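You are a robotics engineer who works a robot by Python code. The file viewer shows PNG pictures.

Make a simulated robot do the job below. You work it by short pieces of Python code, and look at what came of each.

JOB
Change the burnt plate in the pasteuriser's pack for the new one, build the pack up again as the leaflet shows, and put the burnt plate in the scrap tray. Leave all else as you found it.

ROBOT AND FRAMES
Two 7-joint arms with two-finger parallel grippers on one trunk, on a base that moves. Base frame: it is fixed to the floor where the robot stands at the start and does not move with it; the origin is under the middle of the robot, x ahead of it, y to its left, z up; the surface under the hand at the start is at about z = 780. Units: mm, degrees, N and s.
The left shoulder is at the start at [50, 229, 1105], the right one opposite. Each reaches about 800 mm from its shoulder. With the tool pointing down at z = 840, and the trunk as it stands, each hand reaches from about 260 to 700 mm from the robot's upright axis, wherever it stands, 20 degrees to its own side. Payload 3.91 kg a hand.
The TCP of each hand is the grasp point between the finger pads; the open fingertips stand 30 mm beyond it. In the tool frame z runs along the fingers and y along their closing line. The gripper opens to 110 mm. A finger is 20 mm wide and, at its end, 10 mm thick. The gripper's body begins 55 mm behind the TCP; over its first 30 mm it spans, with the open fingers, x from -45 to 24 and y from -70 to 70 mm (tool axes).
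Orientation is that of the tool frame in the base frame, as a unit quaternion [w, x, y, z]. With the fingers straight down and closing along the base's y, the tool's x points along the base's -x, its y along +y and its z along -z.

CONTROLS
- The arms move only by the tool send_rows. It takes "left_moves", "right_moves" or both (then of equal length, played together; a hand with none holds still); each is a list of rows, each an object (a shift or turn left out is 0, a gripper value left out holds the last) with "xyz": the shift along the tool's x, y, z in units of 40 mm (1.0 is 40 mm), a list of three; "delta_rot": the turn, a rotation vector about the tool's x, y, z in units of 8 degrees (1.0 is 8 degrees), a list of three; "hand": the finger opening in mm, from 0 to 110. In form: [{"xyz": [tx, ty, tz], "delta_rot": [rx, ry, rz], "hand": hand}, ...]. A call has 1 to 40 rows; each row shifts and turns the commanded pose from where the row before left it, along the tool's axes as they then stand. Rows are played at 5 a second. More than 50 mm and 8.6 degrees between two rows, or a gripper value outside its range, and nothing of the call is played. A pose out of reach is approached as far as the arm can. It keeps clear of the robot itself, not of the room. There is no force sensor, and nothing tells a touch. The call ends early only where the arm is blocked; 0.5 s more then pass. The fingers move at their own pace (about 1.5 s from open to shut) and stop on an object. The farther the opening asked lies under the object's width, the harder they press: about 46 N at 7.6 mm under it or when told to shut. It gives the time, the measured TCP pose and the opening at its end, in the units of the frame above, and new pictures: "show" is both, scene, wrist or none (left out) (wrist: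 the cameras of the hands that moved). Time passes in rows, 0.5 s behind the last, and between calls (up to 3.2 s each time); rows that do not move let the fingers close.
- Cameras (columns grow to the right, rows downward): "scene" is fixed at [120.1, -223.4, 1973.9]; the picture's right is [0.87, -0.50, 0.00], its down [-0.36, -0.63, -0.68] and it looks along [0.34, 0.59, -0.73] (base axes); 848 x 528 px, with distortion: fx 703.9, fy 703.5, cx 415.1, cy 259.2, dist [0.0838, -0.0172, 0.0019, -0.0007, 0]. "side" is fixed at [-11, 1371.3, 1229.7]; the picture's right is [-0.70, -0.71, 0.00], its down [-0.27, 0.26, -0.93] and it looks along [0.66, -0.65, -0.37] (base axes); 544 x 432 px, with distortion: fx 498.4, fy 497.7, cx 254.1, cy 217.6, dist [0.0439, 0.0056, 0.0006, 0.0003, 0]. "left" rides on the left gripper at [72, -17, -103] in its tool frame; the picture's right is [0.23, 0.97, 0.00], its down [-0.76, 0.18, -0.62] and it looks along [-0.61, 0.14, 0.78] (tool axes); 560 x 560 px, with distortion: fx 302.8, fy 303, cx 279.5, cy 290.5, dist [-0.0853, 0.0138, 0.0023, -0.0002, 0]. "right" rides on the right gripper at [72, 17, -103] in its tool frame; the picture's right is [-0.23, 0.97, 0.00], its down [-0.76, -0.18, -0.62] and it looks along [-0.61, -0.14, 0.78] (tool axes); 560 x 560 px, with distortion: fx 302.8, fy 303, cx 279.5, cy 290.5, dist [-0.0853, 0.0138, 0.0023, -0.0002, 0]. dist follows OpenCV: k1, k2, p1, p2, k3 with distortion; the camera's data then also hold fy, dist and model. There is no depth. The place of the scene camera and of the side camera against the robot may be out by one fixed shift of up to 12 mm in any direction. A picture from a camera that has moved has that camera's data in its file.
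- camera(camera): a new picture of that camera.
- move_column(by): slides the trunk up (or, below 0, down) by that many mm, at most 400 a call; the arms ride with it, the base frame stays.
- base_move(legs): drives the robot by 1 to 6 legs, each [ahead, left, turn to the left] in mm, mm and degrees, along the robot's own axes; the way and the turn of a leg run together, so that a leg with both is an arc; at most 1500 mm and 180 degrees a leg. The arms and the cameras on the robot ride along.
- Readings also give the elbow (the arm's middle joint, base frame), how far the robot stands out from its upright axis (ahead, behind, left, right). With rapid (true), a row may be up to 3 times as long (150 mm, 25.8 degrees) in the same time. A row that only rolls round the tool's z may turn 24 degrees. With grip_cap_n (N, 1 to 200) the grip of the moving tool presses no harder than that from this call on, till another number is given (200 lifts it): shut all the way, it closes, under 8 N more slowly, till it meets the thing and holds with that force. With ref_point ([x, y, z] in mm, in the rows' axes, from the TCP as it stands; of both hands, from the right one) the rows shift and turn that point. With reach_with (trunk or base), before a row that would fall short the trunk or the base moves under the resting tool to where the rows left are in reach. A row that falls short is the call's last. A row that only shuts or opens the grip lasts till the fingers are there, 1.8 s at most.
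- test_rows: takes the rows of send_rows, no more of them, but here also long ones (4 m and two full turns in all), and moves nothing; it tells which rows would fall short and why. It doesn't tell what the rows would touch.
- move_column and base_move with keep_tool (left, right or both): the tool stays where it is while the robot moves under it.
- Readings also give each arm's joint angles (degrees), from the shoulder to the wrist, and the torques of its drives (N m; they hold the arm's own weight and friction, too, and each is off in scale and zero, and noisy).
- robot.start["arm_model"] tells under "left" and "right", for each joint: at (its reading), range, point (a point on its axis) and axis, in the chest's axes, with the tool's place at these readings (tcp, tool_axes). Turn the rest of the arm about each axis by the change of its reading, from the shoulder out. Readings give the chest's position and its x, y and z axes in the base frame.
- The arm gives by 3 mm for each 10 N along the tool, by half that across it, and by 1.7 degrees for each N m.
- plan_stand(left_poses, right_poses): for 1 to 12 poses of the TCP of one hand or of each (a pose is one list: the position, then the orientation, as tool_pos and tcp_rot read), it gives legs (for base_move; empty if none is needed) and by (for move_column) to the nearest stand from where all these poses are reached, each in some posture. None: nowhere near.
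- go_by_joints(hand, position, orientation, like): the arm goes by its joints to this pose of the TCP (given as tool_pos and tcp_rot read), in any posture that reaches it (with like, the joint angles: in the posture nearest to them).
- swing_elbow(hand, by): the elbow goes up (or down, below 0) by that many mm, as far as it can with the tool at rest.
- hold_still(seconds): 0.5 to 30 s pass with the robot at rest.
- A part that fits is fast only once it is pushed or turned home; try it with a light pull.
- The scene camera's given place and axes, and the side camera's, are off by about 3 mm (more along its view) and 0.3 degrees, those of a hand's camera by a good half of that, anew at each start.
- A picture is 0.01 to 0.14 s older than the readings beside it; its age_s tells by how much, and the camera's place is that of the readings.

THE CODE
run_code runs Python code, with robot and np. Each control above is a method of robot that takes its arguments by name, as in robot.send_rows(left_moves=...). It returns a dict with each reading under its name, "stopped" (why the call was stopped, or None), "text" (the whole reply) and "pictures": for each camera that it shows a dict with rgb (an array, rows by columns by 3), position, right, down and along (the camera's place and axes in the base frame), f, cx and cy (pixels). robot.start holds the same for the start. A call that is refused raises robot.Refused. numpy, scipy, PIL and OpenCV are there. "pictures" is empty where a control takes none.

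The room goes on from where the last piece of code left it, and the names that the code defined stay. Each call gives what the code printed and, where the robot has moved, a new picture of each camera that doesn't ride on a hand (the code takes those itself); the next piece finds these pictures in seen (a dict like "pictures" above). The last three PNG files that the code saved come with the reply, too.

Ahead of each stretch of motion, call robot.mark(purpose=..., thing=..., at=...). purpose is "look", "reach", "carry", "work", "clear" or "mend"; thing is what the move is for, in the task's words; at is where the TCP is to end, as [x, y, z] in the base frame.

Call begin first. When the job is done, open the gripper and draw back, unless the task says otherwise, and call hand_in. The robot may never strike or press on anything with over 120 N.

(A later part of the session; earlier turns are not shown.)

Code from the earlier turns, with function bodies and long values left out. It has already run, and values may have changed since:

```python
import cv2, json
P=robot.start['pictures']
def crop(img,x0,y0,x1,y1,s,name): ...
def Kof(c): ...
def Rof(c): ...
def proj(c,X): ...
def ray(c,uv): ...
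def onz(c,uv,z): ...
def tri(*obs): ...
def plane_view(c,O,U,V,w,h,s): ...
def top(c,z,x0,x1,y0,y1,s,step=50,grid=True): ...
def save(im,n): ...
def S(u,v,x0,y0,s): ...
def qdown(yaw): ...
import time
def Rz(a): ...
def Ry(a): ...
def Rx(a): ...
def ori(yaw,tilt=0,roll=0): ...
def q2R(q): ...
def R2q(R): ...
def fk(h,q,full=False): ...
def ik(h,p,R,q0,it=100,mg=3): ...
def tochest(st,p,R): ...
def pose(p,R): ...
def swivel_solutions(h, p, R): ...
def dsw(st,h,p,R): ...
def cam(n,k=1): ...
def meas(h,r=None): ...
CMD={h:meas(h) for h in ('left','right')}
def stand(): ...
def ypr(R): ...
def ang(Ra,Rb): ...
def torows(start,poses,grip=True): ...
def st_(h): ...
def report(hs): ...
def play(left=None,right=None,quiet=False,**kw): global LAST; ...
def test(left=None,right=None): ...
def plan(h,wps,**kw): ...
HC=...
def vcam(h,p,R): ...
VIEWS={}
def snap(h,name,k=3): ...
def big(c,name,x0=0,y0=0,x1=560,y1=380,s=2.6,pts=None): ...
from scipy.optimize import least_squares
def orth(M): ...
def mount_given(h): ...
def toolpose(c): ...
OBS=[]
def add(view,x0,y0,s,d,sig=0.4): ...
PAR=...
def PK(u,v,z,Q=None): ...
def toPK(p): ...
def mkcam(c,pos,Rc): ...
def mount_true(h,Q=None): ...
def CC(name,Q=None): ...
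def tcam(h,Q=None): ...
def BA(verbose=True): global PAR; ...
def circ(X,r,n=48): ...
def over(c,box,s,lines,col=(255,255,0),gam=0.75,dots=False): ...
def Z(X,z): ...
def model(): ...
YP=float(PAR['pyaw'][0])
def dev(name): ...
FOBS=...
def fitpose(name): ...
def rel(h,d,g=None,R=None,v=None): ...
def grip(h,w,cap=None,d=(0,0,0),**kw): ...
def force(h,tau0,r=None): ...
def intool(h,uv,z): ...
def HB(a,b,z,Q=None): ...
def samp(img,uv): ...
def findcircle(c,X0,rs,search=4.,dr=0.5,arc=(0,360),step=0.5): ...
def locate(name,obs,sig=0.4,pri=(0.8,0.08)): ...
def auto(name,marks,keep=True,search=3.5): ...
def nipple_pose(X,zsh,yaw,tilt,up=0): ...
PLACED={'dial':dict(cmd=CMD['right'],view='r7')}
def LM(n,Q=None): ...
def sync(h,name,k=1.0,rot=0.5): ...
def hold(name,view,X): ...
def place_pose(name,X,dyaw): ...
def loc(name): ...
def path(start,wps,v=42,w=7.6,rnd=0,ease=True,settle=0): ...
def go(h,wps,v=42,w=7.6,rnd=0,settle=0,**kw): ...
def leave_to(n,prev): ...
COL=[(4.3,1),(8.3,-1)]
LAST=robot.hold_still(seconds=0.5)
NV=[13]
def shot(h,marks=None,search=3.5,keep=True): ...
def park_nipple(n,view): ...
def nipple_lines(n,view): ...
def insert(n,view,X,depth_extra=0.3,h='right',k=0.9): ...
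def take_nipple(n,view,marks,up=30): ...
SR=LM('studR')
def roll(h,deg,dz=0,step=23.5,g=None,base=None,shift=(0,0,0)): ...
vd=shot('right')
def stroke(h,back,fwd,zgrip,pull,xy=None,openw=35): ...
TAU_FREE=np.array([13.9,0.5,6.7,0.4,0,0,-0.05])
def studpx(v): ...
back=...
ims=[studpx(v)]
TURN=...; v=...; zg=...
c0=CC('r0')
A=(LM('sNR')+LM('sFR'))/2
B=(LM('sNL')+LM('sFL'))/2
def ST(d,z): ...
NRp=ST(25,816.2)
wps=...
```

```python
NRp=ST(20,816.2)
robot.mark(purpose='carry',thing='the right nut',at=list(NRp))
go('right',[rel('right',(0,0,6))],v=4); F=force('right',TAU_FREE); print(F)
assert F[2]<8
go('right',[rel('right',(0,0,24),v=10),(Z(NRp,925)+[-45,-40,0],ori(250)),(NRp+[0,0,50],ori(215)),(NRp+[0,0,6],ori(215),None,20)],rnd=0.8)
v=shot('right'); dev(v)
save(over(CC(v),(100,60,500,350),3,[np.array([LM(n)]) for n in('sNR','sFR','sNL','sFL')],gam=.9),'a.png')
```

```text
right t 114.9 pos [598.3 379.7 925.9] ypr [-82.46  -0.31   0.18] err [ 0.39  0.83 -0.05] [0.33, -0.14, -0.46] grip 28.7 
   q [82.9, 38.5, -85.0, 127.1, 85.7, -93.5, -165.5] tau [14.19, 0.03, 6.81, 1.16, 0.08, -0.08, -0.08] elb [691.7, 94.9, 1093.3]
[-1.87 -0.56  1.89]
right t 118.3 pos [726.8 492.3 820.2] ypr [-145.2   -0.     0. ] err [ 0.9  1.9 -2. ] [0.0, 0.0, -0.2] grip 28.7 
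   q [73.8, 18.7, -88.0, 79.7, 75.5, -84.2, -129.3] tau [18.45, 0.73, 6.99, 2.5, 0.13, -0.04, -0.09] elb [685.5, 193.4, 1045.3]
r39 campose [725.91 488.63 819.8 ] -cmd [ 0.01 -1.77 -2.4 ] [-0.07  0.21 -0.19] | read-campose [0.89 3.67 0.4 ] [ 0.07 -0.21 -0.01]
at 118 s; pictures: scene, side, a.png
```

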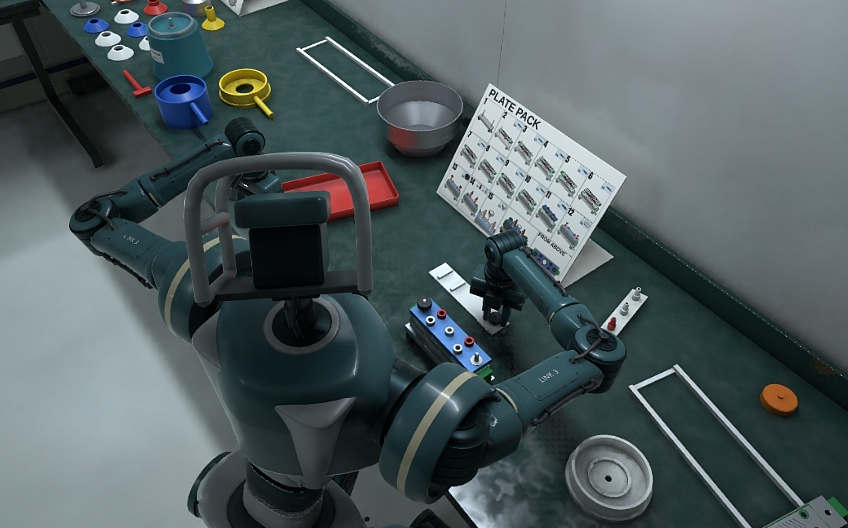

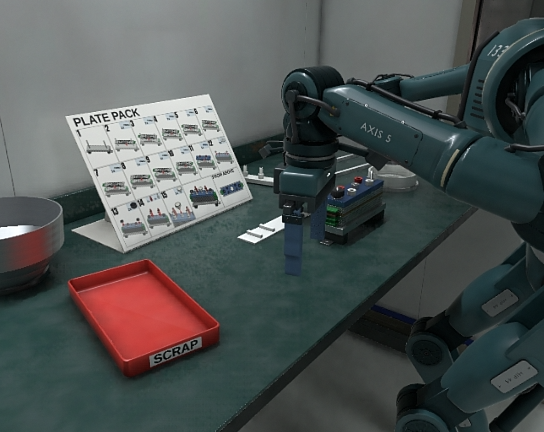

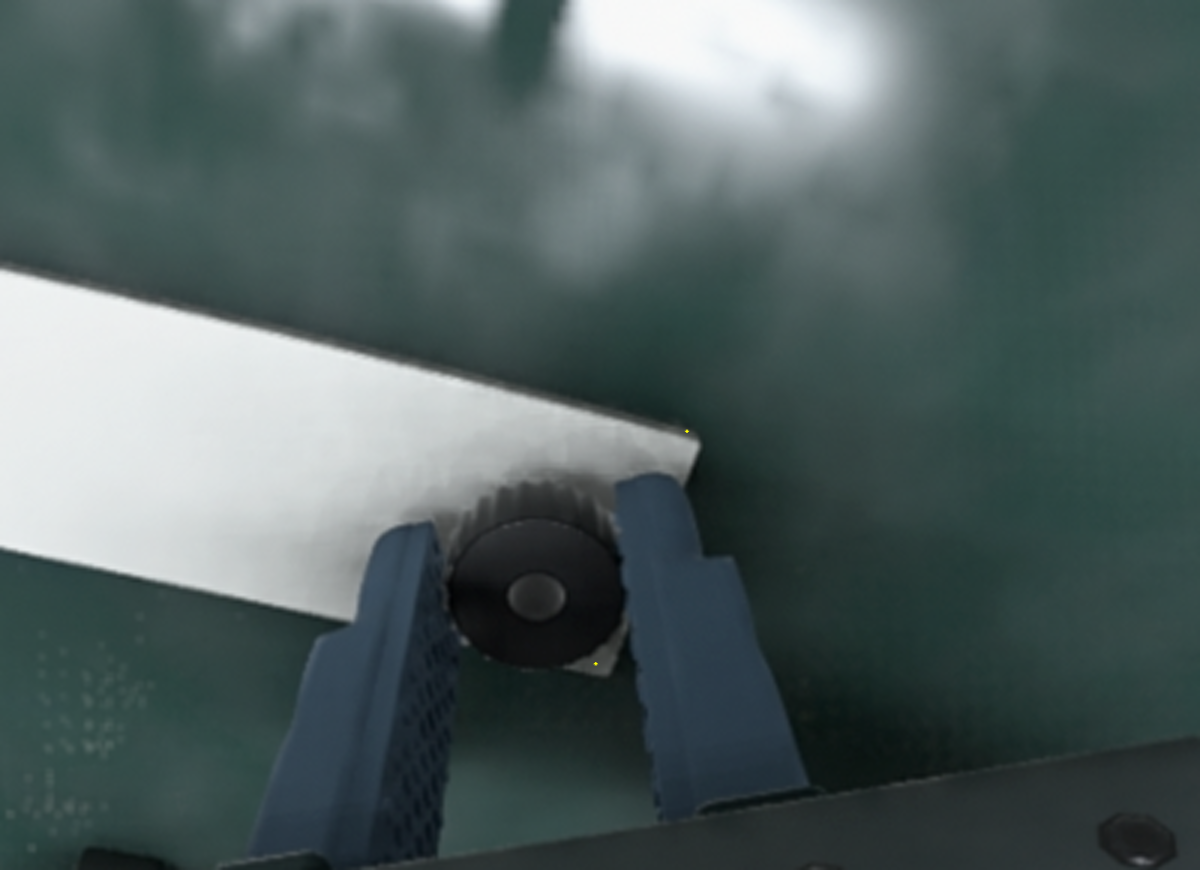

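```python
add(v,100,60,3,dict(sFR=(701,443),sNR=(609,676)),0.5)
tau0=LAST['right_joint torques']
go('right',[rel('right',(0,0,-4.5))],v=3); F=force('right',tau0); print(F)
vv=shot('right'); print(toolpose(VIEWS[vv])[0])
PLACED['nutR']=dict(cmd=CMD['right'],read=meas('right'),view=vv)
CMD['right']=(CMD['right'][0]+[0.5,0.5,-1.2],CMD['right'][1])
robot.mark(purpose='clear',thing='the right nut',at=list(CMD['right'][0]))
grip('right',38,quiet=True)
YW=YP+90+55
robot.mark(purpose='reach',thing='the right washer',at=list(Z(SR,905)))
go('right',[rel('right',(0,0,35),v=25),(Z(CMD['right'][0],925)+[-30,-25,0],ori(195)),(Z(SR,958)+[20,15,0],ori(YW),34),(Z(SR,935),ori(YW),34,20)],rnd=0.8,settle=1)
v=shot('right',{'colwhR':COL,'colredR':COL,'colwhL':COL})
save(over(VIEWS[v]['cc'],(160,150,420,340),5,[circ(Z(SR,877.4),11,32),circ(Z(SR,874.4),11,32),circ(SR,3,12)],dots=True),'a.png')
```

```text
right t 118.9 pos [727.9 492.5 819.8] ypr [-145.2    -0.03   -0.11] err [2.  2.1 2.1] [0.11, 0.03, -0.2] grip 28.7 
   q [73.6, 18.6, -88.0, 79.5, 75.4, -83.9, -129.6] tau [15.15, 1.05, 5.83, 0.66, -0.09, 0.41, -0.1] elb [684.0, 197.0, 1042.8]
[ 3.44  3.52 -9.59]
[725.98 491.35 817.47]
right t 122.5 pos [595.9 378.6 935.6] ypr [151.87  -0.22  -0.06] err [-2.01 -0.27  0.6 ] [-0.06, -0.22, -0.07] grip 34.2 
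   q [79.6, 37.6, -77.9, 127.5, 86.7, -99.7, -39.2] tau [12.98, 0.65, 6.16, 1.02, 0.21, -0.09, -0.14] elb [690.9, 97.4, 1075.8]
  colwhR [-2.9  1.7  0. ] 3.59
  colredR [2.5 4.  0. ] 1.89
  colwhL [ 3.  -0.2  0. ] 1.36
r41 tool [593.35 377.47 934.91] [151.89  -0.26  -0.21] shift [-1.67 -1.71 -0.34] -cmd [-4.57 -1.4  -0.09] res px [-4.8, -3.2, 4.1, 0.1, 0.3, 2.8]
at 123 s; pictures: scene, side, a.png
```

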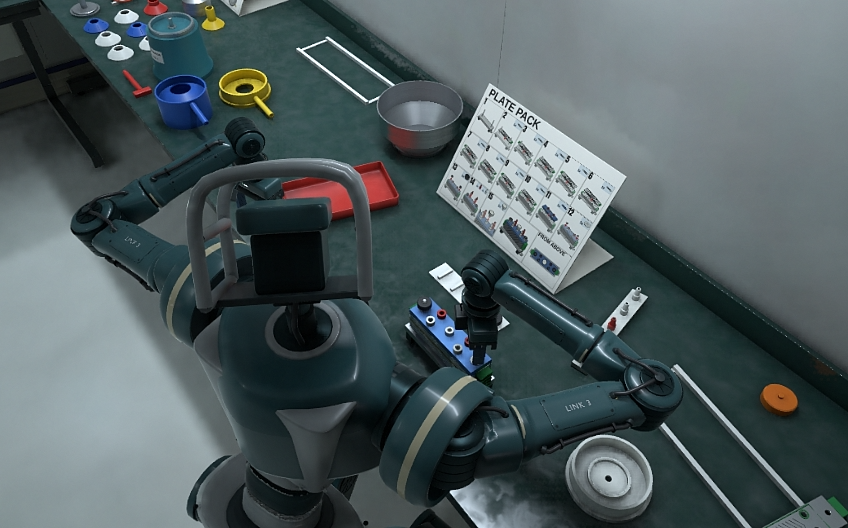

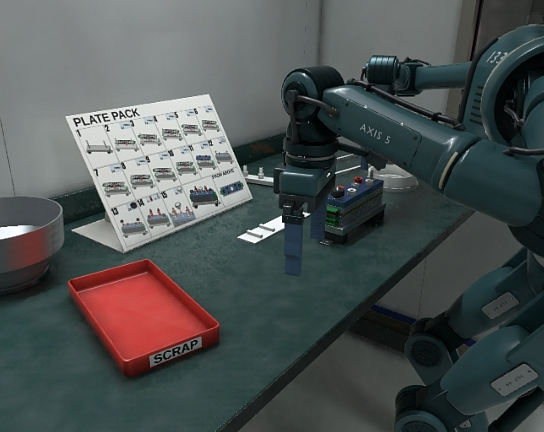

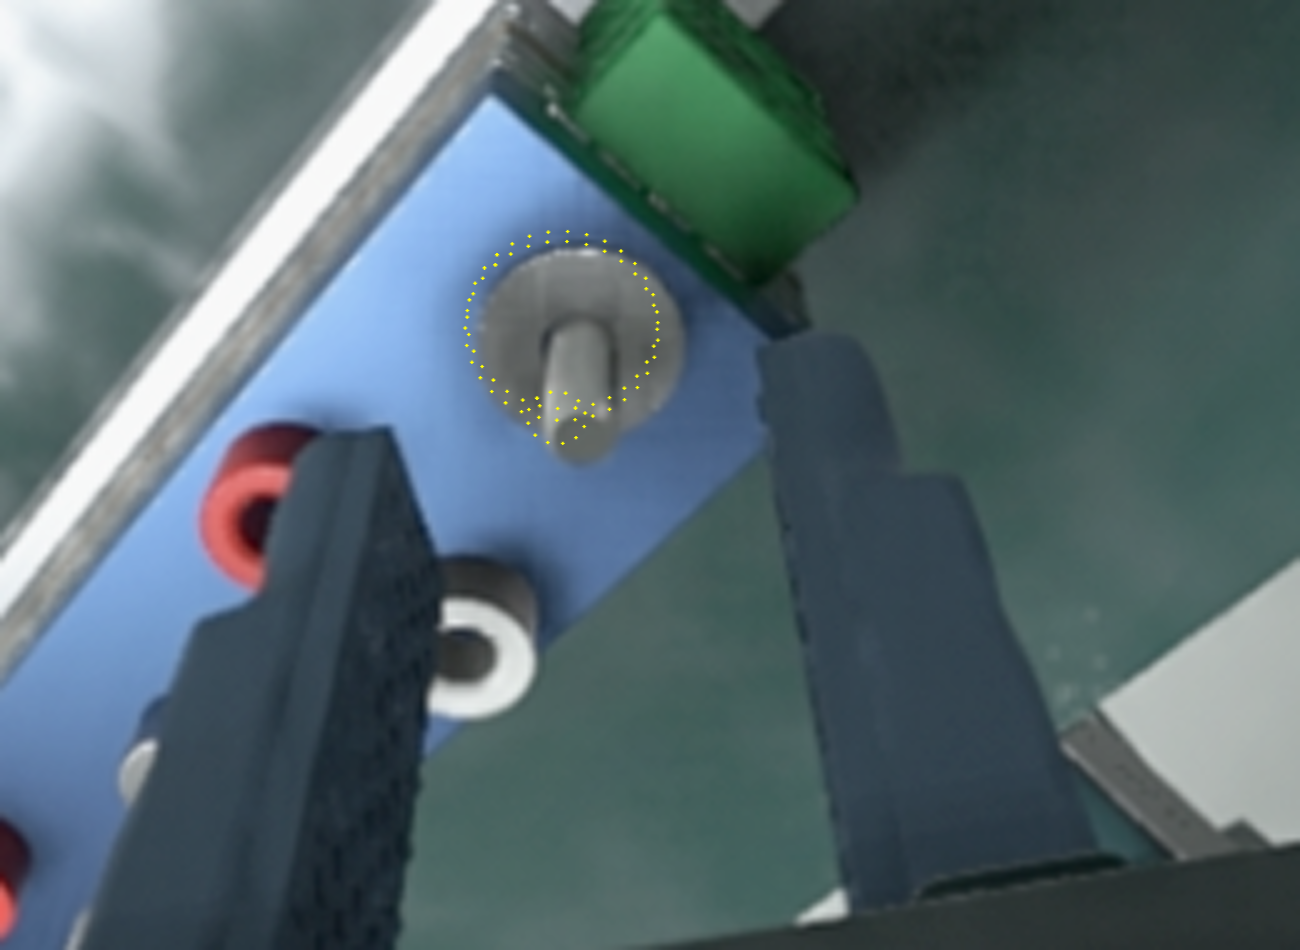

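```python
OBS[:]=[o for o in OBS if o[0]!=v]
add(v,160,150,5,dict(studR=(583,441),cFR=(491,95),colwhR=(466,657)),0.4)
vs=[c for c in VIEWS.values() if c.get('hand')=='right']
Aa=np.vstack([np.hstack([np.eye(3),c['tcp'][1]]) for c in vs]); bb=np.concatenate([c['position']-c['tcp'][0] for c in vs])
x=np.linalg.lstsq(Aa,bb,rcond=None)[0]; print(x,(Aa@x-bb).reshape(-1,3).std(0))
# faster fit: sparse jacobian, own height for the middle collar
PAR['col0z']=[884.5]
_LM2=LM
def LM(n,Q=None):
    Q=Q or PAR
    if n=='col0': return PK(0,0,Q['col0z'][0],Q)
    return _LM2(n,Q)
def BA(verbose=True):
    global PAR
    vs=sorted({o[0] for o in OBS}); byv={v:[o for o in OBS if o[0]==v] for v in vs}
    for k in [k for k in PAR if k[0]=='V' and k[1:] not in vs]: del PAR[k]
    for v in vs:
        if 'hand' in VIEWS[v] and 'V'+v not in PAR: PAR['V'+v]=[0.]*6
    keys=list(PAR); x0=np.concatenate([PAR[k] for k in keys]); idx=np.cumsum([0]+[len(PAR[k]) for k in keys])
    un=lambda x:{k:x[idx[i]:idx[i+1]] for i,k in enumerate(keys)}
    names=sorted({o[1] for o in OBS}); tp={v:toolpose(VIEWS[v]) for v in vs if 'hand' in VIEWS[v]}
    uvs={v:np.array([o[2] for o in byv[v]]) for v in vs}; sg={v:np.array([o[3] for o in byv[v]])[:,None] for v in vs}
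    rv=lambda e:cv2.Rodrigues(np.radians(e))[0]
    def res(x,detail=False):
        Q=un(x); out=[]; own=[]; det=[]; L={n:LM(n,Q) for n in names}; mt={h:mount_true(h,Q) for h in('left','right')}
        for v in vs:
            c=VIEWS[v]
            if v in tp:
                e=Q['V'+v]; p=tp[v][0]+e[:3]; R=rv(e[3:])@tp[v][1]; t,M=mt[c['hand']]; cc=mkcam(c,p+R@t,M@R.T)
                o2=np.r_[e[:3]/1.0,e[3:]/0.08,(p-c['tcp'][0])/1.0,np.degrees(cv2.Rodrigues(R@c['tcp'][1].T)[0].ravel())/0.1]; out.append(o2); own+=[v]*12
            else: cc=CC(v,Q)
            e=proj(cc,[L[o[1]] for o in byv[v]])-uvs[v]; out.append((e/sg[v]).ravel()); own+=[v]*e.size
            if detail: det+=[(v,o[1],a) for o,a in zip(byv[v],e)]
        for h in('left','right'):
            tc=mkcam(P[h],*mt[h]); f=Q['fin']; Fo=[o for o in FOBS if o[0]==h]
            out.append(((proj(tc,[[sx*f[0],sy*(w/2+f[1]),f[2]] for _,w,sx,sy,uv in Fo])-[o[4] for o in Fo])/0.7).ravel())
        out.append((Q['fin']-[10,0,30])/[1,.7,.7])
        for h in('left','right'): out.append(Q[h]/[1.5,1.5,1.5,.2,.2,.2])
        for h in('scene','side'): out.append(Q[h]/[7,7,7,.3,.3,.3])
        if detail: return det,own
        return np.concatenate(out)
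    r0=res(x0); own=res(x0,True)[1]; own=np.array(own+['']*(len(r0)-len(own)))
    Sp=np.ones((len(r0),len(x0)),bool)
    for i,k in enumerate(keys):
        if k[0]=='V': Sp[:,idx[i]:idx[i+1]]=(own==k[1:])[:,None]
    from scipy.optimize._numdiff import approx_derivative, group_columns
    from scipy.sparse import csc_matrix
    Sp=csc_matrix(Sp); grp=group_columns(Sp)
    jac=lambda x:approx_derivative(res,x,method='2-point',abs_step=1e-4,sparsity=(Sp,grp)).toarray()
    s=least_squares(res,x0,jac=jac,loss='soft_l1',f_scale=2,max_nfev=12); PAR=un(s.x); sd=un(np.sqrt(np.diag(np.linalg.pinv(s.jac.T@s.jac))))
    if verbose:
        print({k:(PAR[k].round(2).tolist(),sd[k].round(2).tolist()) for k in keys if k[0] not in 'V'})
        print('cost',s.cost,len(s.fun)); print([(a,b,e.round(1).tolist()) for a,b,e in res(s.x,True)[0] if np.linalg.norm(e)>0.9])
MG={h:mount_given(h) for h in('left','right')}; print(MG['right'][0],MG['right'][2],MG['right'][3])
t0=time.time(); BA(); print(time.time()-t0)
SR=LM('studR'); SL=LM('studL')
loc(v); c=VIEWS[v]['cc']
for z in (876.5,877.4,878.3):
    for r_ in (11.5,12): print(z,r_,(lambda a:(a[0]-SR,a[1]))(findcircle(c,Z(SR,z),[(r_,0)],2)))
save(over(c,(240,180,320,260),12,[circ(Z(SR,877.4),12,32),circ(Z(SR,874.4),12,32),circ(SR,3,12)],dots=True),'a.png')
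```

```text
[  -0.9    -0.83    0.36   72.43   16.89 -102.72] [0.9  0.88 0.91]
[  73.03   16.65 -103.18] [1.14 1.09 0.96] 44
code52:51: RuntimeWarning: invalid value encountered in sqrt
  s=least_squares(res,x0,jac=jac,loss='soft_l1',f_scale=2,max_nfev=12); PAR=un(s.x); sd=un(np.sqrt(np.diag(np.linalg.pinv(s.jac.T@s.jac))))
{'px': ([588.07], [0.23]), 'py': ([458.6], [0.21]), 'pyaw': ([6.96], [0.07]), 'su': ([80.31], [0.18]), 'sz': ([898.38], [0.58]), 'nu': ([42.06], [0.09]), 'nv': ([14.09], [0.05]), 'nz': ([918.68], [0.55]), 'dz': ([911.54], [0.64]), 'cu': ([95.11], [0.2]), 'cv': ([25.89], [0.09]), 'cz': ([874.74], [0.57]), 'hx': ([824.19], [0.37]), 'hy': ([316.64], [0.25]), 'hyaw': ([20.07], [0.08]), 'hp': ([52.21], [0.17]), 'hz': ([794.71], [0.71]), 'fin': ([9.61, 1.06, 30.13], [0.12, 0.17, 0.54]), 'right': ([0.58, 1.12, 0.01, -0.02, -0.19, 0.1], [0.25, 0.2, 0.54, 0.06, 0.06, 0.06]), 'left': ([1.25, 0.42, -0.88, -0.05, -0.02, 0.13], [0.56, 0.59, 0.72, 0.18, 0.19, 0.16]), 'scene': ([-2.59, -0.64, 1.91, 0.17, -0.06, 0.02], [2.48, 3.22, 3.08, 0.14, 0.11, 0.09]), 'side': ([-3.81, -1.72, 4.55, -0.02, -0.14, -0.02], [3.11, 4.48, 3.21, 0.18, 0.16, 0.14]), 'LsNL': ([677.44, 686.72, 782.63], [0.59, 0.86, 1.31]), 'LsFL': ([726.55, 692.37, 783.55], [0.82, 0.91, 1.6]), 'LsNR': ([703.32, 467.48, 783.87], [0.38, 0.32, 0.82]), 'LsFR': ([752.35, 473.35, 784.48], [0.41, 0.33, 0.86]), 'he': ([22.25], [0.23]), 'hw': ([18.17], [0.08]), 'tz': ([782.68], [0.81]), 'colz': ([885.16], [0.58]), 'LdialP': ([823.87, 318.93, 818.4], [0.0, nan, 0.0]), 'col0z': ([885.18], [0.57])}
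cost 161.2074270058875 777
[('r14', 'col0', [-1.0, -0.5]), ('r19', 'colwhR', [-0.9, -0.6]), ('r20', 'redR', [0.2, 0.9]), ('r20', 'col0', [0.9, -0.3]), ('r20', 'colwhR', [-1.3, -0.7]), ('r24', 'studR', [-0.9, 0.2]), ('r30', 'cNR', [-1.5, 0.1]), ('r30', 'col0', [1.0, 0.8]), ('r31', 'col0', [1.0, 0.4]), ('r32', 'col0', [0.2, -1.2]), ('r5', 'col0', [-0.3, 1.1]), ('scene', 'cNR', [-0.5, -0.8])]
3.907559871673584
r41 tool [596.48 378.15 934.57] [151.8   -0.29  -0.17] shift [ 1.33 -0.9  -0.78] -cmd [-1.44 -0.72 -0.43] res px [-0.4, -0.4, 0.5, 0.0, -0.1, 0.2]
876.5 11.5 (array([  0.7 ,  -0.2 , -21.88]), 1.326067566871643)
876.5 12 (array([  0.4 ,   0.3 , -21.88]), 1.4510966539382935)
877.4 11.5 (array([  0.9 ,  -0.4 , -20.98]), 1.3488240242004395)
877.4 12 (array([  0.7 ,   0.1 , -20.98]), 1.455316424369812)
878.3 11.5 (array([  1.2 ,  -0.6 , -20.08]), 1.3739228248596191)
878.3 12 (array([  1.  ,  -0.1 , -20.08]), 1.4535528421401978)
at 123 s; pictures: a.png
```

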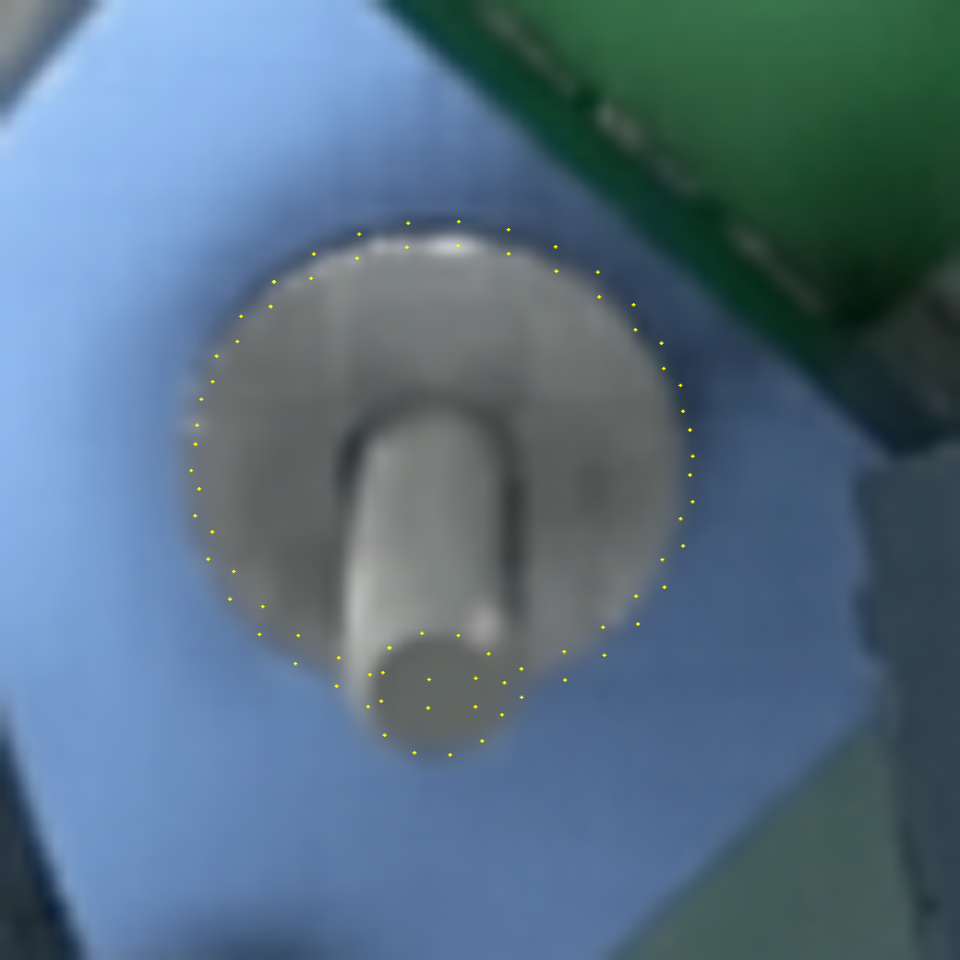

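```python
BIAS={'left':np.zeros(3),'right':np.zeros(3)}
def mount_given(h):
    vs=[c for c in VIEWS.values() if c.get('hand')==h]
    t0=np.array(HC[h]['p'],float)
    Aa=np.vstack([np.hstack([np.eye(3),c['tcp'][1]]) for c in vs]+[np.diag([1.2/1.2]*3+[1.2/0.35]*3)]); bb=np.concatenate([c['position']-c['tcp'][0]-c['tcp'][1]@t0 for c in vs]+[np.zeros(6)])
    x=np.linalg.lstsq(Aa,bb,rcond=None)[0]; BIAS[h]=x[:3]
    M=orth(np.mean([Rof(c)@c['tcp'][1] for c in vs],0)); return t0+x[3:],M,x[:3],len(vs)
def toolpose(c):
    t,M,b=MG[c['hand']][:3]; R=orth(Rof(c)).T@M; return np.array(c['position'])-b-R@t,R
del PAR['LdialP']
MG={h:mount_given(h) for h in('left','right')}; print(MG['right'][0],MG['right'][2])
BA(); SR=LM('studR'); SL=LM('studL')
loc(v); sync('right',v,0.9)
ZF=PAR['cz'][0]+30.1
Xw=findcircle(VIEWS[v]['cc'],Z(SR,PAR['cz'][0]+1.5),[(12,0)],2)[0]; print(Xw-SR)
go('right',[(Z(Xw,920),ori(YW),32),(Z(Xw,ZF+3),ori(YW),32)],v=10); tau0=LAST['right_joint torques']
go('right',[(Z(Xw,ZF-0.8),ori(YW),32)],v=2.5); print(force('right',tau0))
v=shot('right'); dev(v)
save(over(CC(v),(200,190,370,330),7,[circ(Z(SR,877.4),12,32),circ(SR,3,12)],dots=True),'a.png')
```

```text
[  72.31   16.92 -103.  ] [-0.91 -0.84  0.07]
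{'px': ([588.56], [0.23]), 'py': ([458.89], [0.21]), 'pyaw': ([6.95], [0.07]), 'su': ([80.31], [0.18]), 'sz': ([898.05], [0.58]), 'nu': ([42.06], [0.09]), 'nv': ([14.09], [0.05]), 'nz': ([918.35], [0.55]), 'dz': ([911.21], [0.64]), 'cu': ([95.11], [0.2]), 'cv': ([25.88], [0.09]), 'cz': ([874.41], [0.58]), 'hx': ([824.61], [0.37]), 'hy': ([316.9], [0.25]), 'hyaw': ([20.06], [0.08]), 'hp': ([52.21], [0.16]), 'hz': ([794.41], [0.71]), 'fin': ([9.57, 0.93, 30.1], [0.12, 0.16, 0.54]), 'right': ([1.06, 0.85, 0.2, -0.02, -0.19, 0.08], [0.25, 0.2, 0.54, 0.06, 0.06, 0.06]), 'left': ([0.7, 0.69, -1.23, -0.03, 0.0, 0.14], [0.56, 0.59, 0.72, 0.18, 0.19, 0.16]), 'scene': ([-2.23, -0.33, 1.43, 0.16, -0.06, 0.02], [2.48, 3.22, 3.07, 0.14, 0.11, 0.09]), 'side': ([-3.22, -1.47, 4.22, -0.02, -0.13, -0.02], [3.1, 4.47, 3.2, 0.18, 0.16, 0.14]), 'LsNL': ([677.97, 686.98, 782.32], [0.59, 0.86, 1.31]), 'LsFL': ([727.08, 692.61, 783.25], [0.82, 0.91, 1.6]), 'LsNR': ([703.8, 467.74, 783.57], [0.38, 0.32, 0.82]), 'LsFR': ([752.83, 473.6, 784.19], [0.41, 0.33, 0.86]), 'he': ([22.24], [0.23]), 'hw': ([18.16], [0.08]), 'tz': ([782.38], [0.81]), 'colz': ([884.82], [0.58]), 'col0z': ([884.85], [0.57])}
cost 155.22419453544208 777
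[('r14', 'col0', [-1.0, -0.5]), ('r19', 'colwhR', [-0.9, -0.6]), ('r20', 'redR', [0.2, 0.9]), ('r20', 'col0', [0.9, -0.3]), ('r20', 'colwhR', [-1.2, -0.7]), ('r30', 'cNR', [-1.5, 0.1]), ('r30', 'col0', [1.0, 0.8]), ('r31', 'col0', [1.0, 0.5]), ('r32', 'col0', [0.2, -1.2]), ('r5', 'col0', [-0.3, 1.1]), ('scene', 'cNR', [-0.5, -0.8])]
r41 tool [597.16 378.31 934.6 ] [151.8   -0.29  -0.17] shift [ 1.17 -1.1  -0.82] -cmd [-0.76 -0.55 -0.4 ] res px [-0.3, -0.4, 0.5, 0.0, -0.1, 0.2]
[  0.4    0.4  -22.14]
right t 123.7 pos [598.9 381.2 907.4] ypr [151.87  -0.     0.  ] err [ 0.22  1.64 -0.11] [0.0, 0.0, -0.07] grip 32.2 
   q [76.6, 37.9, -80.3, 126.7, 82.3, -97.3, -40.6] tau [12.71, 1.21, 6.04, 1.72, 0.1, 0.04, -0.06] elb [688.2, 92.8, 1063.7]
right t 124.5 pos [599.2 380.9 907.2] ypr [151.87  -0.03   0.11] err [0.52 1.34 3.49] [-0.11, 0.03, -0.07] grip 32.4 
   q [76.4, 37.7, -80.5, 126.5, 82.1, -97.3, -40.6] tau [12.17, 0.27, 5.7, 0.44, -0.15, 0.42, -0.15] elb [688.0, 97.0, 1061.5]
[ 1.6   4.78 -4.64]
r42 campose [599.73 381.17 907.55] -cmd [1.06 1.6  3.84] [-0.06  0.07  0.01] | read-campose [-0.53 -0.27 -0.35] [-0.05 -0.04 -0.07]
at 125 s; pictures: scene, side, a.png
```

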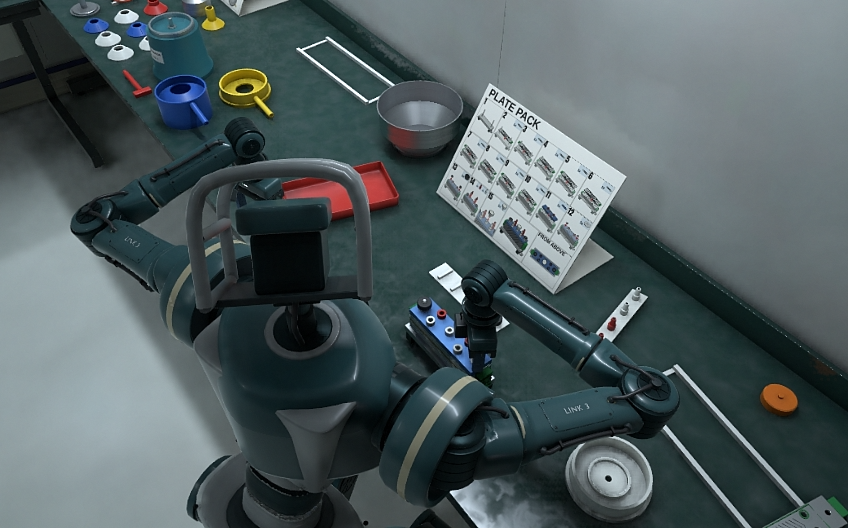

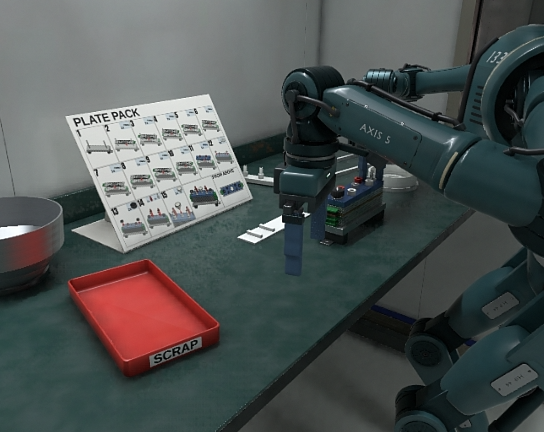

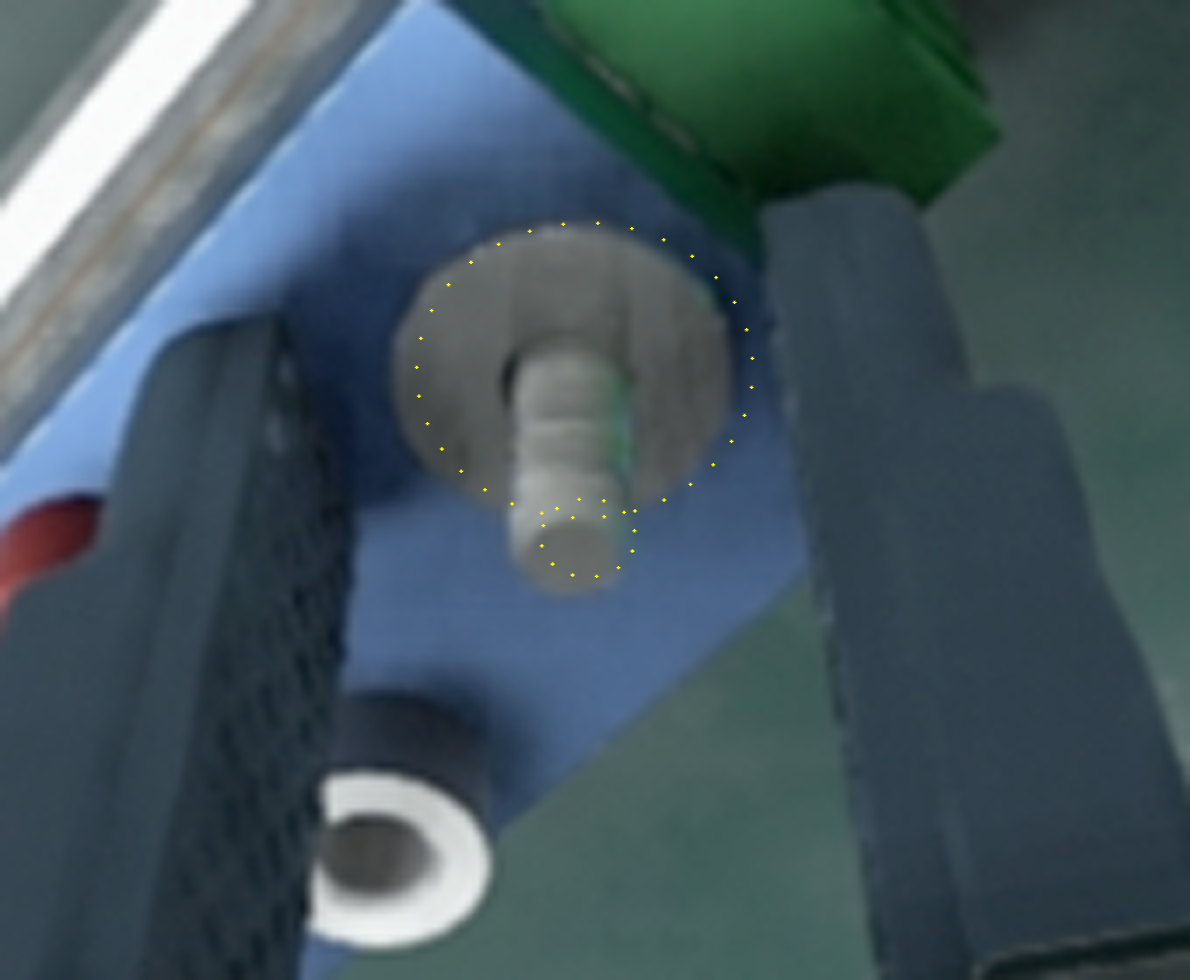

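```python
add(v,200,190,7,dict(studR=(571,558),colwhR=(373,854)),0.4)
save(over(CC(v),(200,150,330,230),8,[np.array([LM('cFR')])]),'a.png')
g=cv2.cvtColor(VIEWS[v]['rgb'],cv2.COLOR_RGB2GRAY)
p,R=loc(v)
print('stud in tool',R.T@(Z(SR,PAR['cz'][0])-p))
```

```text
r42 tool [599.58 379.71 906.77] [151.97   0.04   0.09] shift [ 0.12 -1.32 -0.6 ] -cmd [0.91 0.15 3.07] res px [-0.3, -0.3, 0.6, 0.3]
stud in tool [-0.87  1.05 32.37]
at 125 s; pictures: a.png
```

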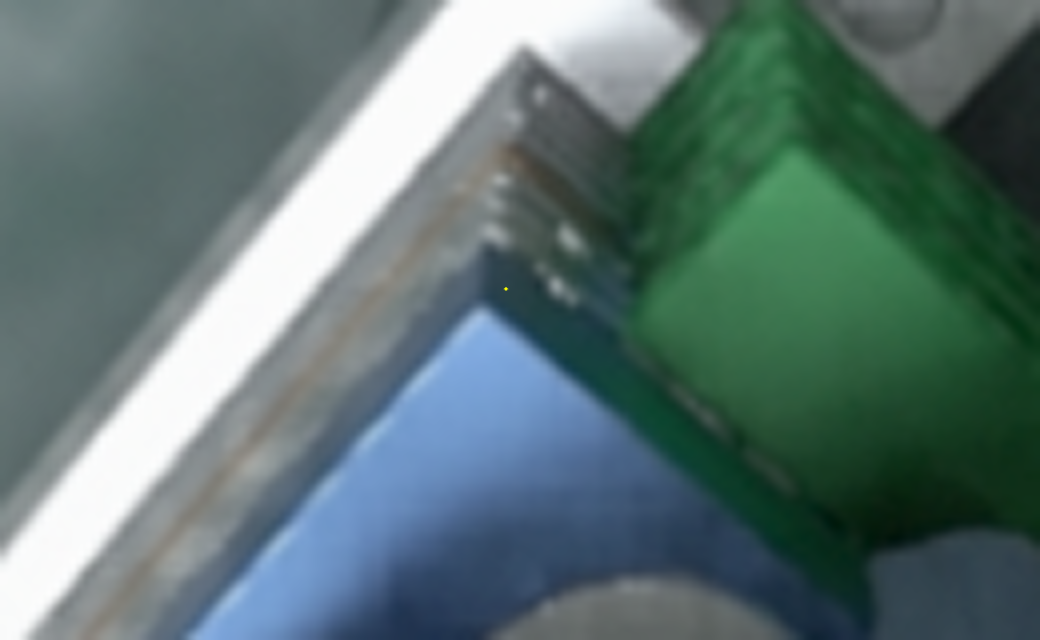

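```python
add(v,200,150,8,dict(cFR=(481,306)),0.4); p,R=loc(v)
def fz(h,tau0,r=None):
    r=r or LAST; q=r[h+'_joint angles']; p,R,pts,axs=fk(h,q,True); J=np.cross(axs,(p-pts)/1000.)[:,2]
    return float(J@(np.array(r[h+'_joint torques'])-np.array(tau0))/(J@J))
print(fk('right',[76.6,37.9,-80.3,126.7,82.3,-97.3,-40.6])[0],fk('right',LAST['right_joint angles'])[0],LAST['chest position'],fz('right',tau0))
d=Z(Xw,ZF)-p; print(d)
go('right',[rel('right',(d[0],d[1],-2.6))],v=2); print('fz',fz('right',tau0),fk('right',LAST['right_joint angles'])[0],LAST['chest position'])
v=shot('right')
def track(v0,v1,uv,w=9):
    a=cv2.cvtColor(VIEWS[v0]['rgb'],cv2.COLOR_RGB2GRAY); b=cv2.cvtColor(VIEWS[v1]['rgb'],cv2.COLOR_RGB2GRAY)
    o,st,err=cv2.calcOpticalFlowPyrLK(a,b,np.array([[uv]],np.float32),None,winSize=(2*w+1,2*w+1),maxLevel=2); return o[0,0].astype(float)
v0='r%d'%(NV[0]-1)
obs=[(LM(o[1]),track(v0,v,o[2],6)) for o in OBS if o[0]==v0]; p,R=locate(v,obs)
print('stud in tool',R.T@(Z(SR,PAR['cz'][0])-p))
save(over(VIEWS[v]['cc'],(200,170,370,330),6,[circ(Z(SR,877.),12,32),circ(SR,3,12),np.array([LM('cFR')])],dots=True),'a.png')
```

```text
r42 tool [599.44 379.73 906.64] [151.96   0.04   0.09] shift [-0.03 -1.3  -0.73] -cmd [0.76 0.17 2.93] res px [-0.5, -0.4, 0.4, 0.3, 0.2, 0.0]
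[ 333.83 -107.02 -210.35] [ 333.75 -106.48 -212.33] [249.7, 341.8, 1119.2] -1.7660569938547193
[-0.76 -0.17 -2.13]
right t 125.1 pos [599.2 380.8 907. ] ypr [151.87  -0.03   0.11] err [1.29 1.4  5.89] [-0.11, 0.03, -0.07] grip 32.1 
   q [76.4, 37.8, -80.5, 126.5, 82.0, -97.3, -40.7] tau [8.07, 1.06, 3.49, 0.83, -0.17, 0.56, -0.1] elb [689.9, 95.5, 1059.2]
fz -13.115469049087757 [ 334.29 -107.06 -212.38] [249.1, 343.4, 1118.8]
r43 tool [599.45 379.66 906.88] [151.94   0.     0.06] shift [-0.   -1.3  -0.34] -cmd [1.54 0.26 5.77] res px [-0.6, 0.2, 0.3, -0.0, 0.4, -0.2]
stud in tool [-0.81  0.96 32.47]
at 125 s; pictures: scene, side, a.png
```

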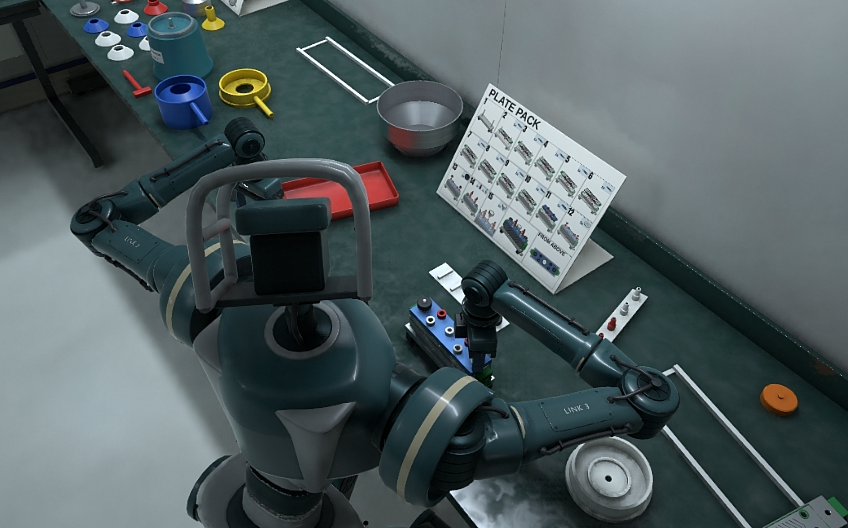

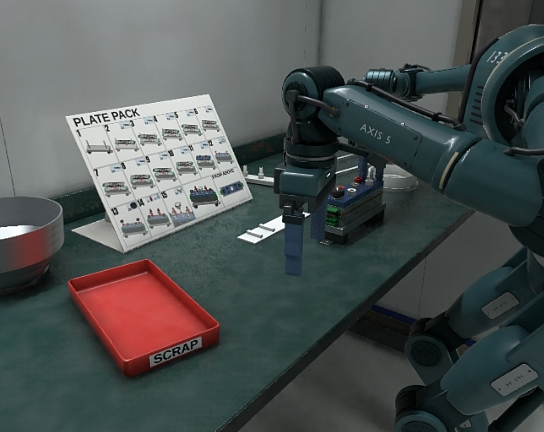

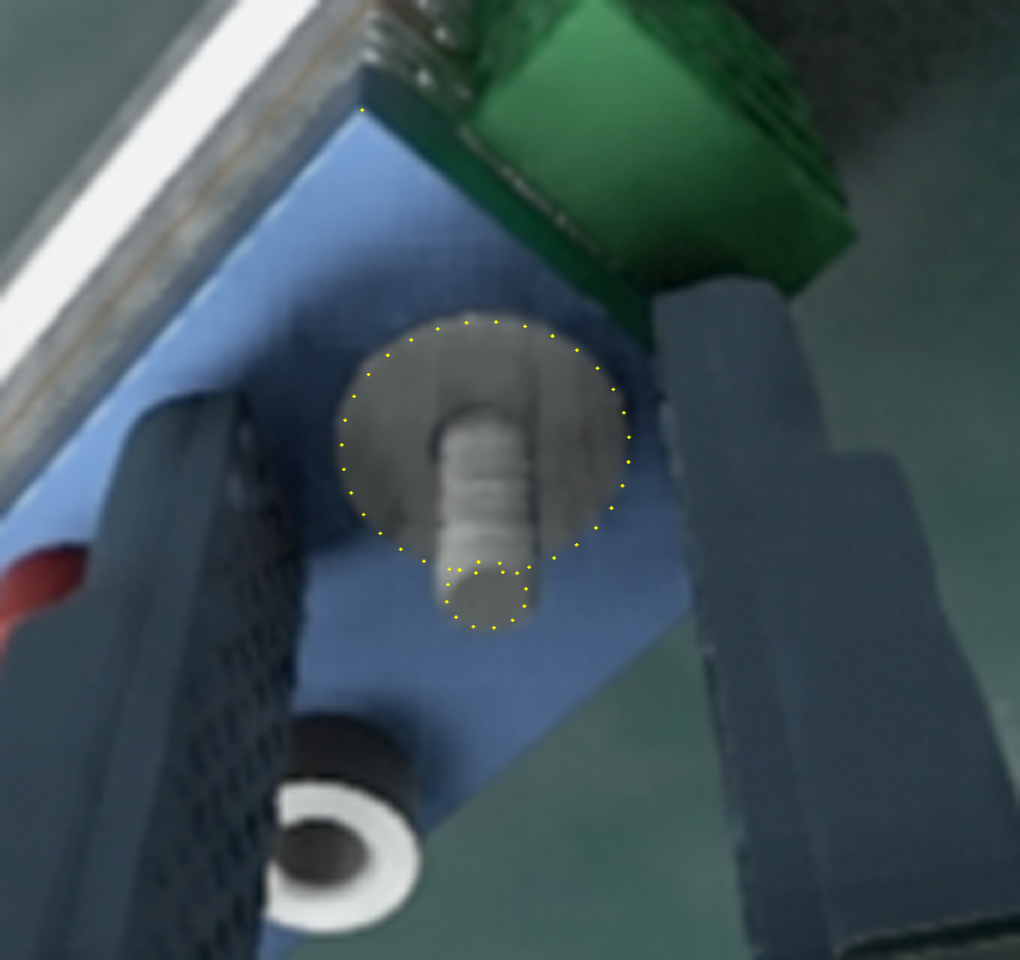

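```python
FT=32.4
go('right',[rel('right',(0,0,2.4))],v=3,quiet=True); print('fz',fz('right',tau0))
grip('right',0,22); print('fz',fz('right',tau0))
va=shot('right')
robot.mark(purpose='carry',thing='the right washer',at=list(ST(146,822)))
go('right',[rel('right',(0,0,10))],v=4); print('fz',fz('right',tau0))
vb=shot('right')
save(np.hstack([over(VIEWS[k],(220,190,340,300),6,[],gam=.7) for k in(va,vb)]),'a.png')
```

```text
fz -0.5956905969249136
right t 126.8 pos [598.  378.9 906.2] ypr [151.87  -0.06   0.22] err [ 0.09 -0.5   2.69] [-0.22, 0.06, -0.07] grip 21.7 
   q [76.4, 37.9, -80.4, 126.6, 82.2, -97.3, -40.6] tau [11.24, 1.33, 5.22, 1.12, 0.07, 0.19, -0.19] elb [687.8, 97.5, 1059.1]
fz -4.303636339060707
right t 127.8 pos [597.5 380.8 914.4] ypr [151.87   0.19   0.17] err [-0.41  1.4   0.89] [-0.06, 0.25, -0.07] grip 21.7 
   q [77.2, 37.6, -79.6, 126.6, 83.7, -98.1, -40.4] tau [14.54, -0.36, 7.14, 0.82, 0.02, 0.46, -0.09] elb [686.6, 97.6, 1064.3]
fz 5.34325555853302
at 128 s; pictures: scene, side, a.png
```

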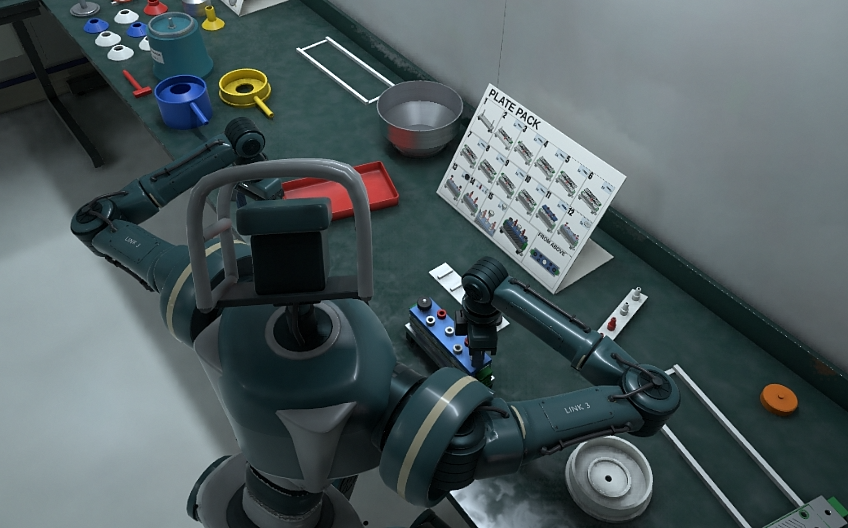

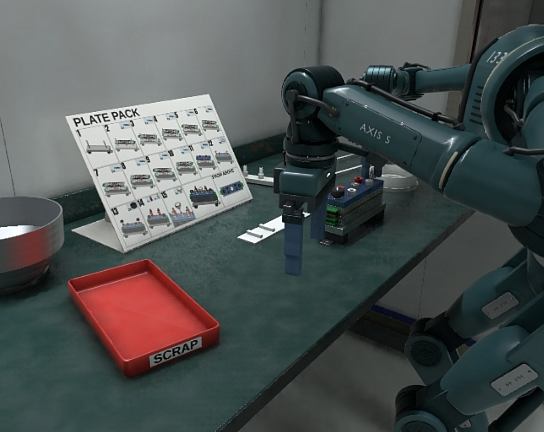

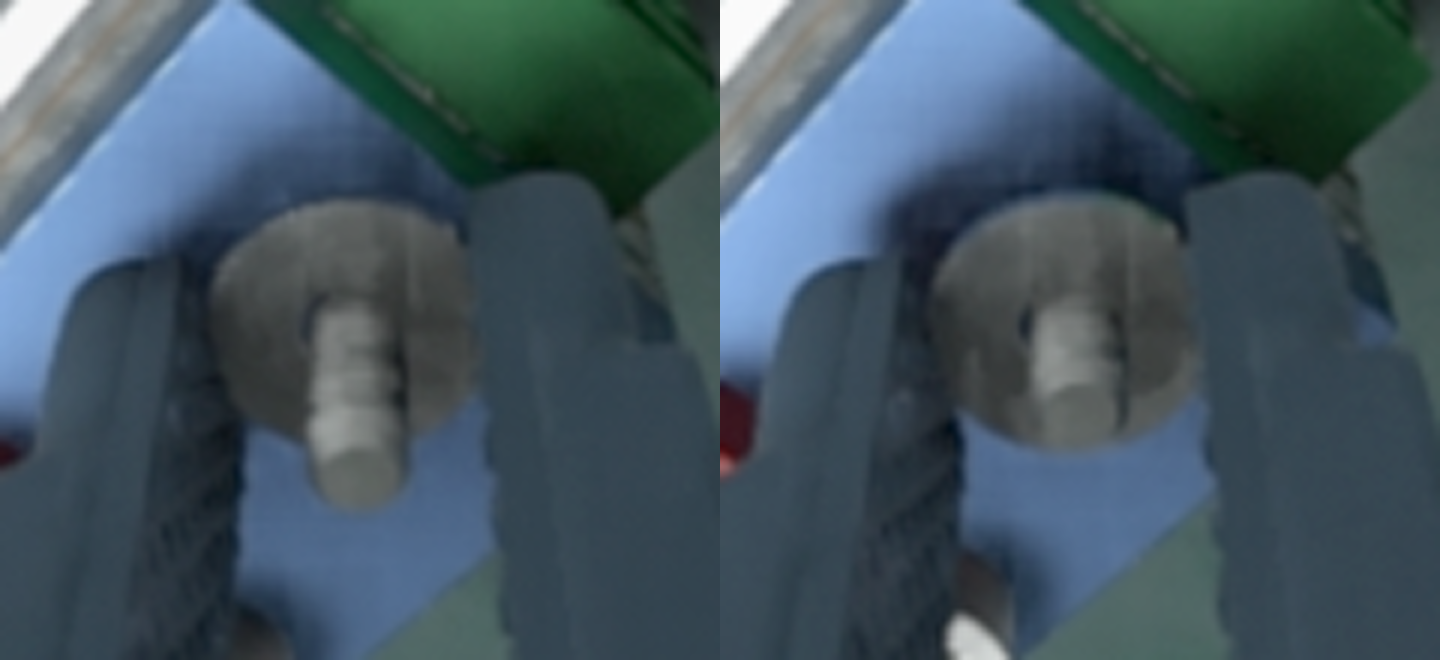

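```python
RIB1=np.array([711.6,614.8,789.5])
CMD['right']=(CMD['right'][0]+[0,0.5,1.2],CMD['right'][1])
wps=[rel('right',(0,0,20),v=7),rel('right',(3,3,45),v=20),(Z(RIB1,930)+[-15,-60,0],ori(40)),(Z(RIB1,880),ori(YP)),(Z(RIB1,RIB1[2]+FT+22),ori(YP),None,20)]
ps=plan('right',wps,rnd=0.8,w=16); test(right=ps)
play(right=ps,rapid=True)
v=shot('right'); dev(v)
save(over(CC(v),(160,120,420,330),5,[np.array([RIB1]),np.array([LM('sNL')]),np.array([LM('sFL')])],gam=1.6),'a.png')
```

```text
right 17 every row is in reach
right t 131.6 pos [711.5 616.9 844.7] ypr [ 7.   -0.11  0.01] err [-0.1  2.1  0.8] [-0.01, 0.11, 0.06] grip 21.7 
   q [75.7, -6.9, -81.5, 49.1, 72.8, -88.2, 72.2] tau [19.52, -0.6, 5.96, 3.0, 0.06, -0.11, -0.13] elb [636.9, 327.5, 1048.1]
r46 campose [711.65 616.52 843.03] -cmd [ 0.05  1.72 -0.87] [0.07 0.15 0.01] | read-campose [-0.15  0.38  1.67] [-0.08 -0.04  0.05]
at 132 s; pictures: scene, side, a.png
```

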